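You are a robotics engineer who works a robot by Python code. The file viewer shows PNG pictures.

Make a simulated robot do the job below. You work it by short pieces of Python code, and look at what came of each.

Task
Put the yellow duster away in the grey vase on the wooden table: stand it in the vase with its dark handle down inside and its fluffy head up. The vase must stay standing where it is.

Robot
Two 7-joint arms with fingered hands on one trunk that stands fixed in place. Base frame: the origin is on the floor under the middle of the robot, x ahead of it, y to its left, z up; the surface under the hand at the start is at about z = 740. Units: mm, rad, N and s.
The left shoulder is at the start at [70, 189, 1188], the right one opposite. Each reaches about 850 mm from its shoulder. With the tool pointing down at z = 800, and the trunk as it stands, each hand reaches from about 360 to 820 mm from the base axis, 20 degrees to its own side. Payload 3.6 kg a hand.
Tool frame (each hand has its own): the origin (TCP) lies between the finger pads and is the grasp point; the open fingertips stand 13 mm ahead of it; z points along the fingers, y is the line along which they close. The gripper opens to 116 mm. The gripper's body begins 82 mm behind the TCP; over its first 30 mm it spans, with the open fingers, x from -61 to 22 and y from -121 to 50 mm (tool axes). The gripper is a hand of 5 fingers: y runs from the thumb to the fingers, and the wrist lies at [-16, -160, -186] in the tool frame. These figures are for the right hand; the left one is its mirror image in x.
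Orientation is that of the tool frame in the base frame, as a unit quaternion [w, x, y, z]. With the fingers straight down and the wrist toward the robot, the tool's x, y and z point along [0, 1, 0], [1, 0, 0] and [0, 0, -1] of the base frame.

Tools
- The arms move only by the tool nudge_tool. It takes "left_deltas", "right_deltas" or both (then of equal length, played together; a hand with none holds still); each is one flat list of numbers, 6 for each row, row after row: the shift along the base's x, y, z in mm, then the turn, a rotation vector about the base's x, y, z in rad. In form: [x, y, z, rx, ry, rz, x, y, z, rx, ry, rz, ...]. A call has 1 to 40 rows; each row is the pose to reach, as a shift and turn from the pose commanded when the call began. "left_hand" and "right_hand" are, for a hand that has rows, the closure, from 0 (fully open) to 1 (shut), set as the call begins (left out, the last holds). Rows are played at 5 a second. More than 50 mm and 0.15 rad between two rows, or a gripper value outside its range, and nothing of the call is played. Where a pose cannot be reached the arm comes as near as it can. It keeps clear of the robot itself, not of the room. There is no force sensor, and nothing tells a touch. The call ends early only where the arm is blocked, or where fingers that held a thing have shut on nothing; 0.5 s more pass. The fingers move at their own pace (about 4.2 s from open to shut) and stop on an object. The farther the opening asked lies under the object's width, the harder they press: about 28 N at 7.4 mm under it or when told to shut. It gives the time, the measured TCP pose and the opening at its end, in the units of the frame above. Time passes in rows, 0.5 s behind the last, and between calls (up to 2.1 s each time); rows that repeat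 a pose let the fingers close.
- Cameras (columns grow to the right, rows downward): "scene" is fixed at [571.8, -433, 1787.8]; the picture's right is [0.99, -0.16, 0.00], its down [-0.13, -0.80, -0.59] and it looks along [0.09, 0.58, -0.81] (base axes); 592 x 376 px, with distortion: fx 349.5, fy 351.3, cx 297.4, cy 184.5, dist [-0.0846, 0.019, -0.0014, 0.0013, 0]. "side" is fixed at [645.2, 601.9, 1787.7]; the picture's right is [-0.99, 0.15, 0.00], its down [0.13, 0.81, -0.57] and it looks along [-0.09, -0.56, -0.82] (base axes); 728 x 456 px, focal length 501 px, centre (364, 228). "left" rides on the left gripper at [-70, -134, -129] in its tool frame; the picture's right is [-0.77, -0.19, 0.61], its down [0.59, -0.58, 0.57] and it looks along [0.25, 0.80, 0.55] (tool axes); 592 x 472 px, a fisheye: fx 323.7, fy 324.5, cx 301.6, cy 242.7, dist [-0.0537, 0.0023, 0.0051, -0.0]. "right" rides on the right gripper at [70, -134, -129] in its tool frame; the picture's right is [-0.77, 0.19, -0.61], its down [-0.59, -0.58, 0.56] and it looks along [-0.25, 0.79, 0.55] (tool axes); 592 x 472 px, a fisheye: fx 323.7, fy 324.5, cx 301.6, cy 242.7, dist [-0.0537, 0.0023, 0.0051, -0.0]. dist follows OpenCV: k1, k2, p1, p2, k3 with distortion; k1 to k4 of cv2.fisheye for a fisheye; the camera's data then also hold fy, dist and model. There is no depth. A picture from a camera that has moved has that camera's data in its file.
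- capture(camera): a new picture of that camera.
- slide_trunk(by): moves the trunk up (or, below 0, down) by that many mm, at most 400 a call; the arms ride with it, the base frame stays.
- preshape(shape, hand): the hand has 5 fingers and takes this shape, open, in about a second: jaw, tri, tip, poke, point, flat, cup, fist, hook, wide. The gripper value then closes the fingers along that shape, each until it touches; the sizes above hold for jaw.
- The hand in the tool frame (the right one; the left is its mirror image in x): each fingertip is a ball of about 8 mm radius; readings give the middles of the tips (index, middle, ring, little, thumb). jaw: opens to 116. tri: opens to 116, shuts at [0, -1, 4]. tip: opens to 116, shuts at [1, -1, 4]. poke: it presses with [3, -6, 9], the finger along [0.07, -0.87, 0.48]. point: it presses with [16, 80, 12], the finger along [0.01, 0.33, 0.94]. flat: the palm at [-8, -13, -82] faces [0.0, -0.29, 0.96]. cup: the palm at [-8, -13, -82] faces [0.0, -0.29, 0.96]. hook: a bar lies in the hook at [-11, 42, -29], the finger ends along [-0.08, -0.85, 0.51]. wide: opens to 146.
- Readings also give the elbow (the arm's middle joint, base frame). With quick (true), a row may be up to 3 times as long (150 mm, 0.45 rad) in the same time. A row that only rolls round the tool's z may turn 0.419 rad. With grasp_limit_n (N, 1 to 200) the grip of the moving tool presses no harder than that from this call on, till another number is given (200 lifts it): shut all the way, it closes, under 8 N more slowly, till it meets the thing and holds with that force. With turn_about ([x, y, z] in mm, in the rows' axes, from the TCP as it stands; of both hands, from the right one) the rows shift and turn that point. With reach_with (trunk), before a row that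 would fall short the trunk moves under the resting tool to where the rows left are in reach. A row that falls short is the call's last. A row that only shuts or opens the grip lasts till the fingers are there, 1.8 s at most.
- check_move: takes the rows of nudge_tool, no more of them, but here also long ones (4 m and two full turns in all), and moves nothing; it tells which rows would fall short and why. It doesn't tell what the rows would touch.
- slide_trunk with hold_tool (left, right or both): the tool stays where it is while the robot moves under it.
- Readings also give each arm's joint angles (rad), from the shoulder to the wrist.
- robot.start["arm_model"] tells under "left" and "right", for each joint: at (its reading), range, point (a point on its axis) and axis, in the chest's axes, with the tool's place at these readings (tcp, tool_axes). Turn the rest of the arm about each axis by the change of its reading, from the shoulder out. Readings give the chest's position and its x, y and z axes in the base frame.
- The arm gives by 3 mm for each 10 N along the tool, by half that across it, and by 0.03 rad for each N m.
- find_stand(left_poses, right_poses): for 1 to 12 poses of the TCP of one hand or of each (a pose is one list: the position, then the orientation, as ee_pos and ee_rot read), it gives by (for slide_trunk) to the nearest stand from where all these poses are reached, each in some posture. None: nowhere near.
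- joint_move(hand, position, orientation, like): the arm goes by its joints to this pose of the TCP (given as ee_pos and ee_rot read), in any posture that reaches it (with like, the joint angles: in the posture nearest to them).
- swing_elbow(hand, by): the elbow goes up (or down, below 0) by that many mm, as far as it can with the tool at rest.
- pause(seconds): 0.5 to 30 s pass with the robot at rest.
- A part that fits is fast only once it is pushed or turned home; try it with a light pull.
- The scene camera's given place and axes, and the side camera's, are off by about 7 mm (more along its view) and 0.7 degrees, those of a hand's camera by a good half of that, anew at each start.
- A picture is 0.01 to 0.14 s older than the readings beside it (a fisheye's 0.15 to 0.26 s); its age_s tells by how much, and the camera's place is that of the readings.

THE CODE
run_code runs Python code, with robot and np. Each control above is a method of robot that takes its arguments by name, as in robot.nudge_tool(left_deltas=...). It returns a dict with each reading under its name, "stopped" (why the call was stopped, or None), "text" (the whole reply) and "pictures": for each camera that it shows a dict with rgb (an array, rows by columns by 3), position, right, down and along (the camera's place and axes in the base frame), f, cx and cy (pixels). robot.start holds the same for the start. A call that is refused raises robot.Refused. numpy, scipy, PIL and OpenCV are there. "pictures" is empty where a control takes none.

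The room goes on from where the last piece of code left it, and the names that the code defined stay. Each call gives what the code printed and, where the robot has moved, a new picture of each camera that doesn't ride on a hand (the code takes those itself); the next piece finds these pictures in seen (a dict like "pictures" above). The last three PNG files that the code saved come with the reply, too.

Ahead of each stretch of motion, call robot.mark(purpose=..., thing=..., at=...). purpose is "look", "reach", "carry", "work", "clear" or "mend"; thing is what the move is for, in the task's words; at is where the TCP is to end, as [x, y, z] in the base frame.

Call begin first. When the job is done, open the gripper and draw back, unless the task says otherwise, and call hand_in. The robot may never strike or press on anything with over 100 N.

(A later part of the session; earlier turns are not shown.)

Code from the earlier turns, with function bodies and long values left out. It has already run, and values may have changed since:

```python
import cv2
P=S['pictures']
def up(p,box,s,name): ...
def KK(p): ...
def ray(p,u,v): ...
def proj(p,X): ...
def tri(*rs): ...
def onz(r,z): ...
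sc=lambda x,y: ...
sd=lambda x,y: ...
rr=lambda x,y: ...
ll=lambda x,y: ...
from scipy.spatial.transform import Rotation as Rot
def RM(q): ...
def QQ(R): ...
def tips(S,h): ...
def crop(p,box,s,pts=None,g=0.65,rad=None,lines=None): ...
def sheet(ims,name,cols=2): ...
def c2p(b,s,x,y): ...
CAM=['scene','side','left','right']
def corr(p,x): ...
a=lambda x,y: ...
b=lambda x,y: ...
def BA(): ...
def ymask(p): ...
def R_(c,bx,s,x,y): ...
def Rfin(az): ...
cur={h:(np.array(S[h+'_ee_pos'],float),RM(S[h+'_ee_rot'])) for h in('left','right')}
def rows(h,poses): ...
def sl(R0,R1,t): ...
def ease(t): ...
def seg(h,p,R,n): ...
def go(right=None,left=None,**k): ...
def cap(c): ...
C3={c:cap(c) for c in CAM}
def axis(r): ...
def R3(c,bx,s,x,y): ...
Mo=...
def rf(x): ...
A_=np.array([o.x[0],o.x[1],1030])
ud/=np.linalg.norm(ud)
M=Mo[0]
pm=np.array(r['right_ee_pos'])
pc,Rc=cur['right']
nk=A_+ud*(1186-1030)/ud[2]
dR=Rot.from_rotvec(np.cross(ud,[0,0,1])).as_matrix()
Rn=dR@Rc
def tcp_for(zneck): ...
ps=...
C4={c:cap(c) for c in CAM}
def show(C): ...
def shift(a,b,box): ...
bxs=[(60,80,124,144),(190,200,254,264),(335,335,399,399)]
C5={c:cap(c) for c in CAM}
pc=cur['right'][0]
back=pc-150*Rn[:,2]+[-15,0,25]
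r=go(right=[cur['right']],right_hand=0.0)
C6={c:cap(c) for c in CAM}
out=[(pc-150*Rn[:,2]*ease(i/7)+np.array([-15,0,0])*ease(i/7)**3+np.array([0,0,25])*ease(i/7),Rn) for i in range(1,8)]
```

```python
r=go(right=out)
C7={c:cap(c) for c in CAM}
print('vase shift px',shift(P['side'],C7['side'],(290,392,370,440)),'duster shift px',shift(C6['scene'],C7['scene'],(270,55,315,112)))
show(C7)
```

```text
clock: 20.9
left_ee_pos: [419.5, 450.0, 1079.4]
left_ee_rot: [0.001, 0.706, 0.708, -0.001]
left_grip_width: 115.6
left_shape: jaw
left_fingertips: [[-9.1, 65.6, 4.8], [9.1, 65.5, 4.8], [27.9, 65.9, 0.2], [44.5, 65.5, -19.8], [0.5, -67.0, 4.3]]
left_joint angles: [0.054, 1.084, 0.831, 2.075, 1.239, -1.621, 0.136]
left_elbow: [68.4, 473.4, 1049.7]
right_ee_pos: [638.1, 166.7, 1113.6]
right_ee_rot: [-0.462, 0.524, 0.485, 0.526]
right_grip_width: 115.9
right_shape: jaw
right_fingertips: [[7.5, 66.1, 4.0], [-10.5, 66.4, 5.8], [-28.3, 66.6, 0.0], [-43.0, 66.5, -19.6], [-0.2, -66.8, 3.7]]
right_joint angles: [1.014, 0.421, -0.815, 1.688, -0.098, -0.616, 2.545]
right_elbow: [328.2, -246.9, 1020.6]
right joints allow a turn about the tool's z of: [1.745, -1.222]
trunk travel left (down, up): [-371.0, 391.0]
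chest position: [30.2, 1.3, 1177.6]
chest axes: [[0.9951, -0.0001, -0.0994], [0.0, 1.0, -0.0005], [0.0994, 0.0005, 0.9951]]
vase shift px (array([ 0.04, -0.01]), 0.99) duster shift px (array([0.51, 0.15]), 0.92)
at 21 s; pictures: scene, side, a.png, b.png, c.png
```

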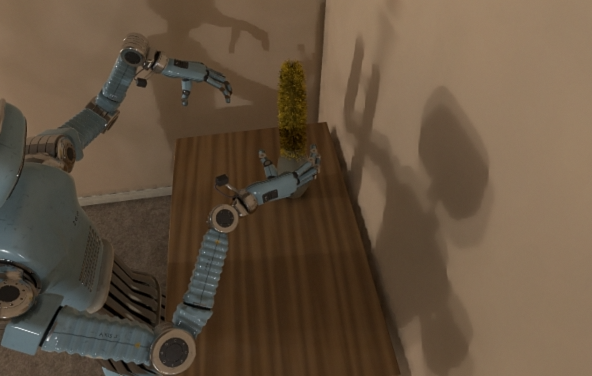

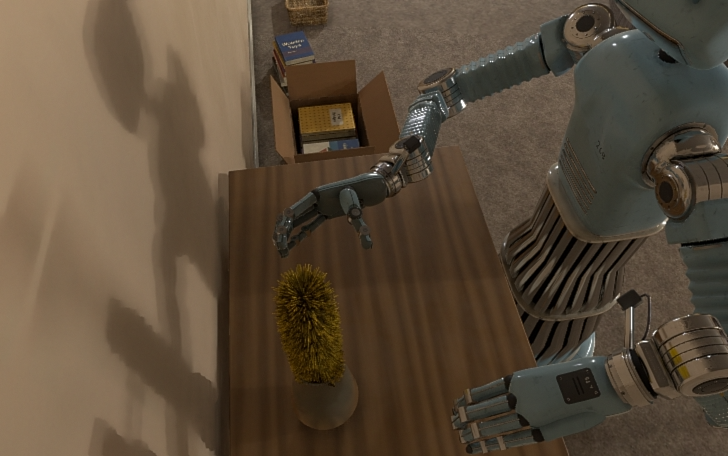

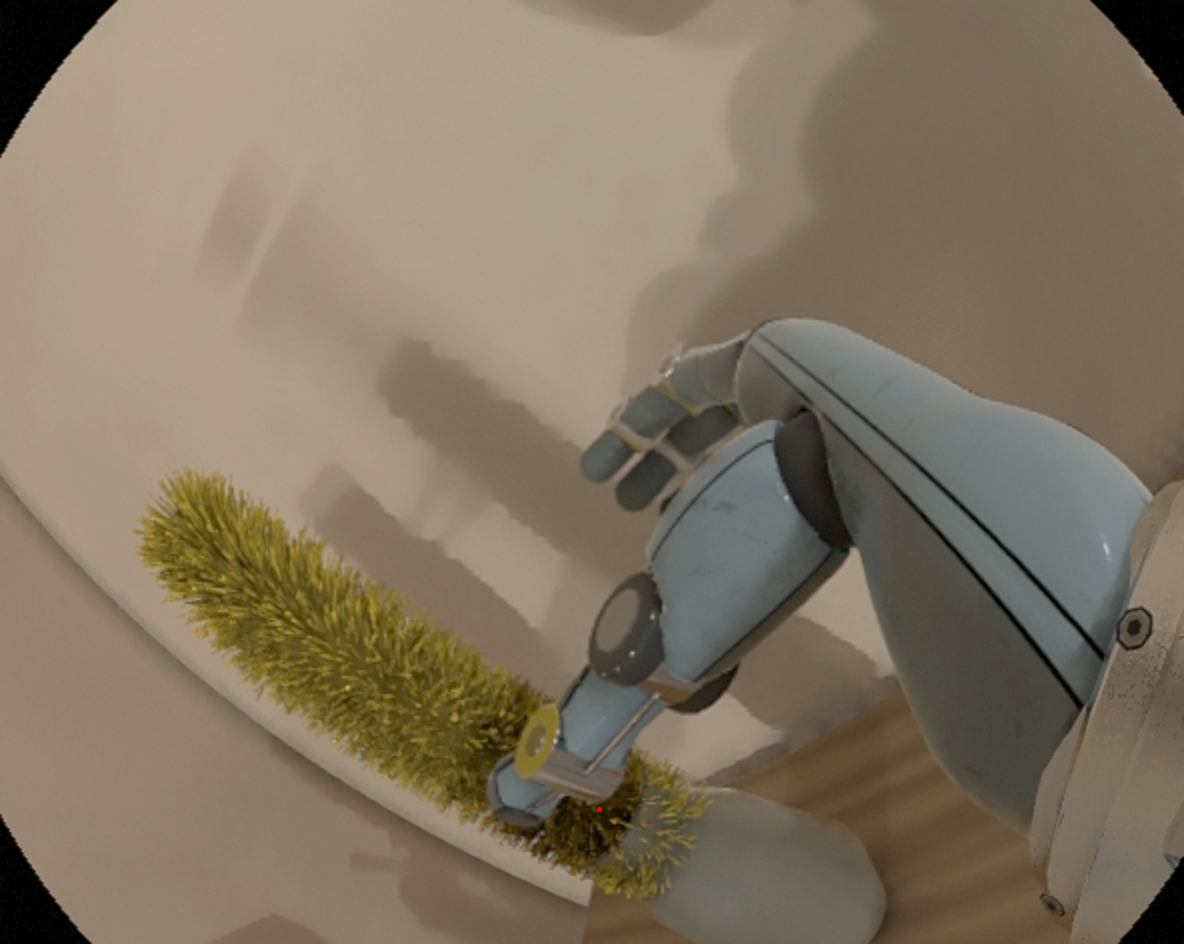

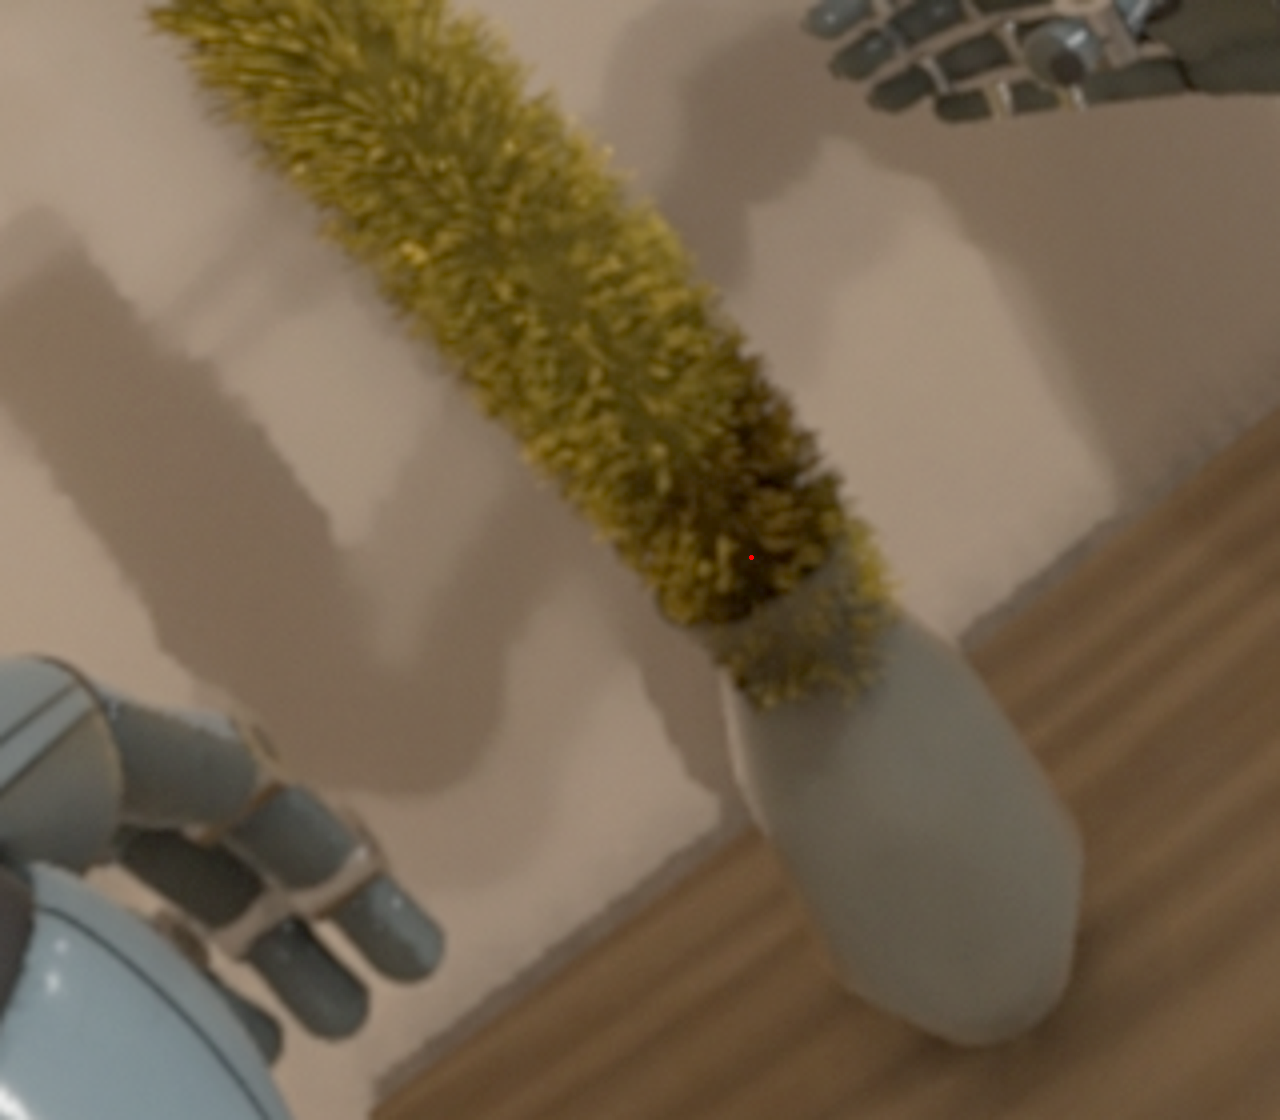

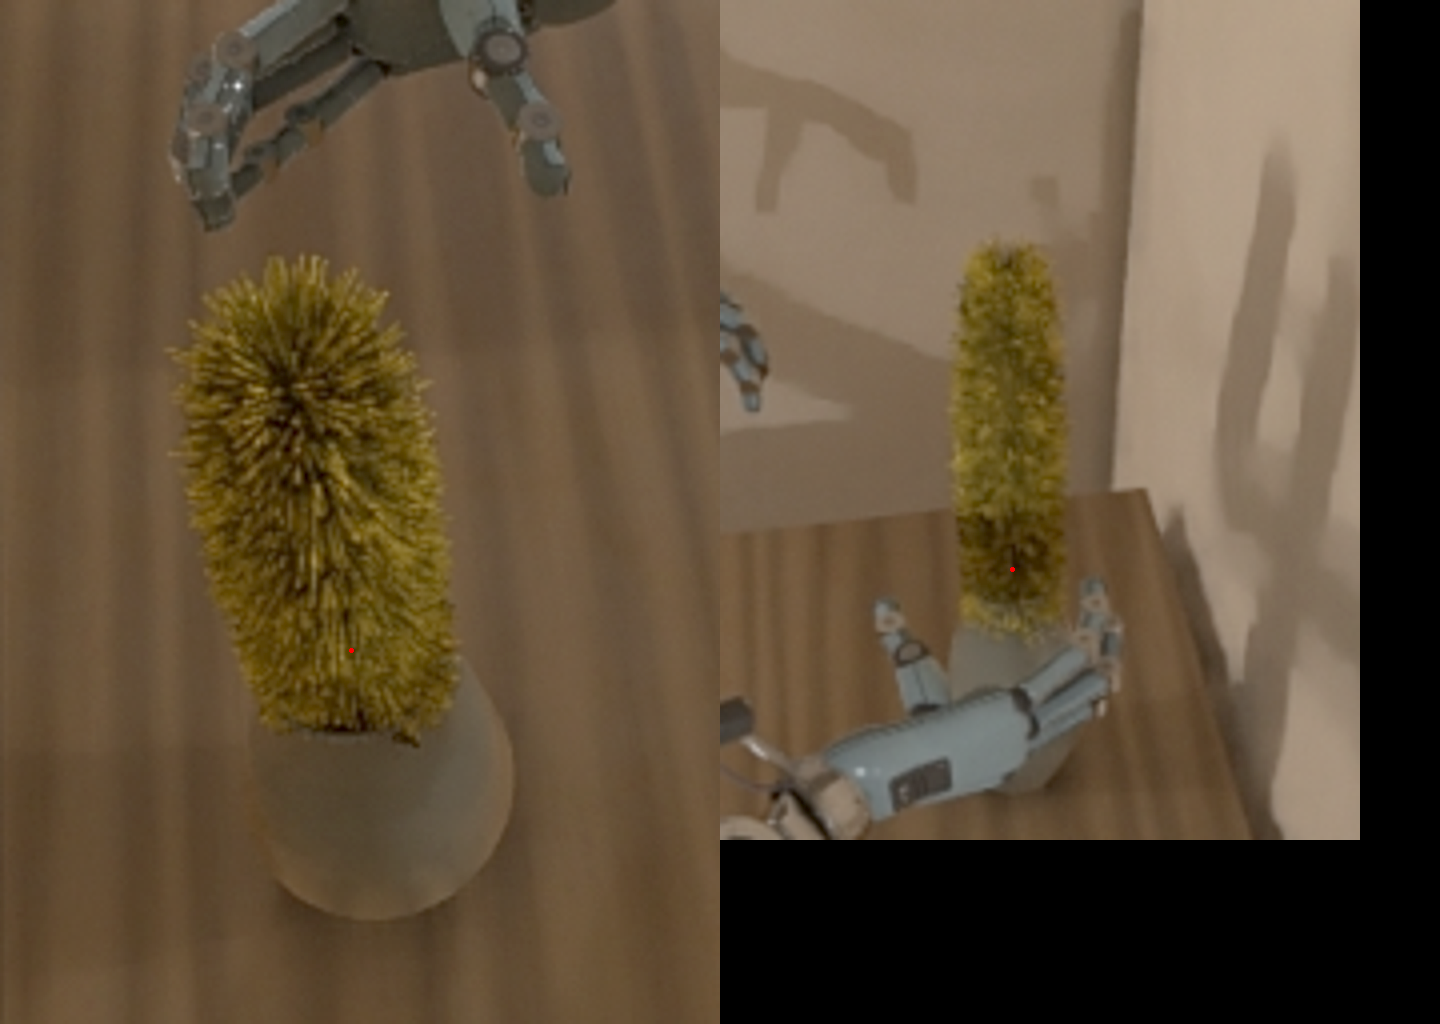

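Request:
hand_in()

```text
Handed in.
```

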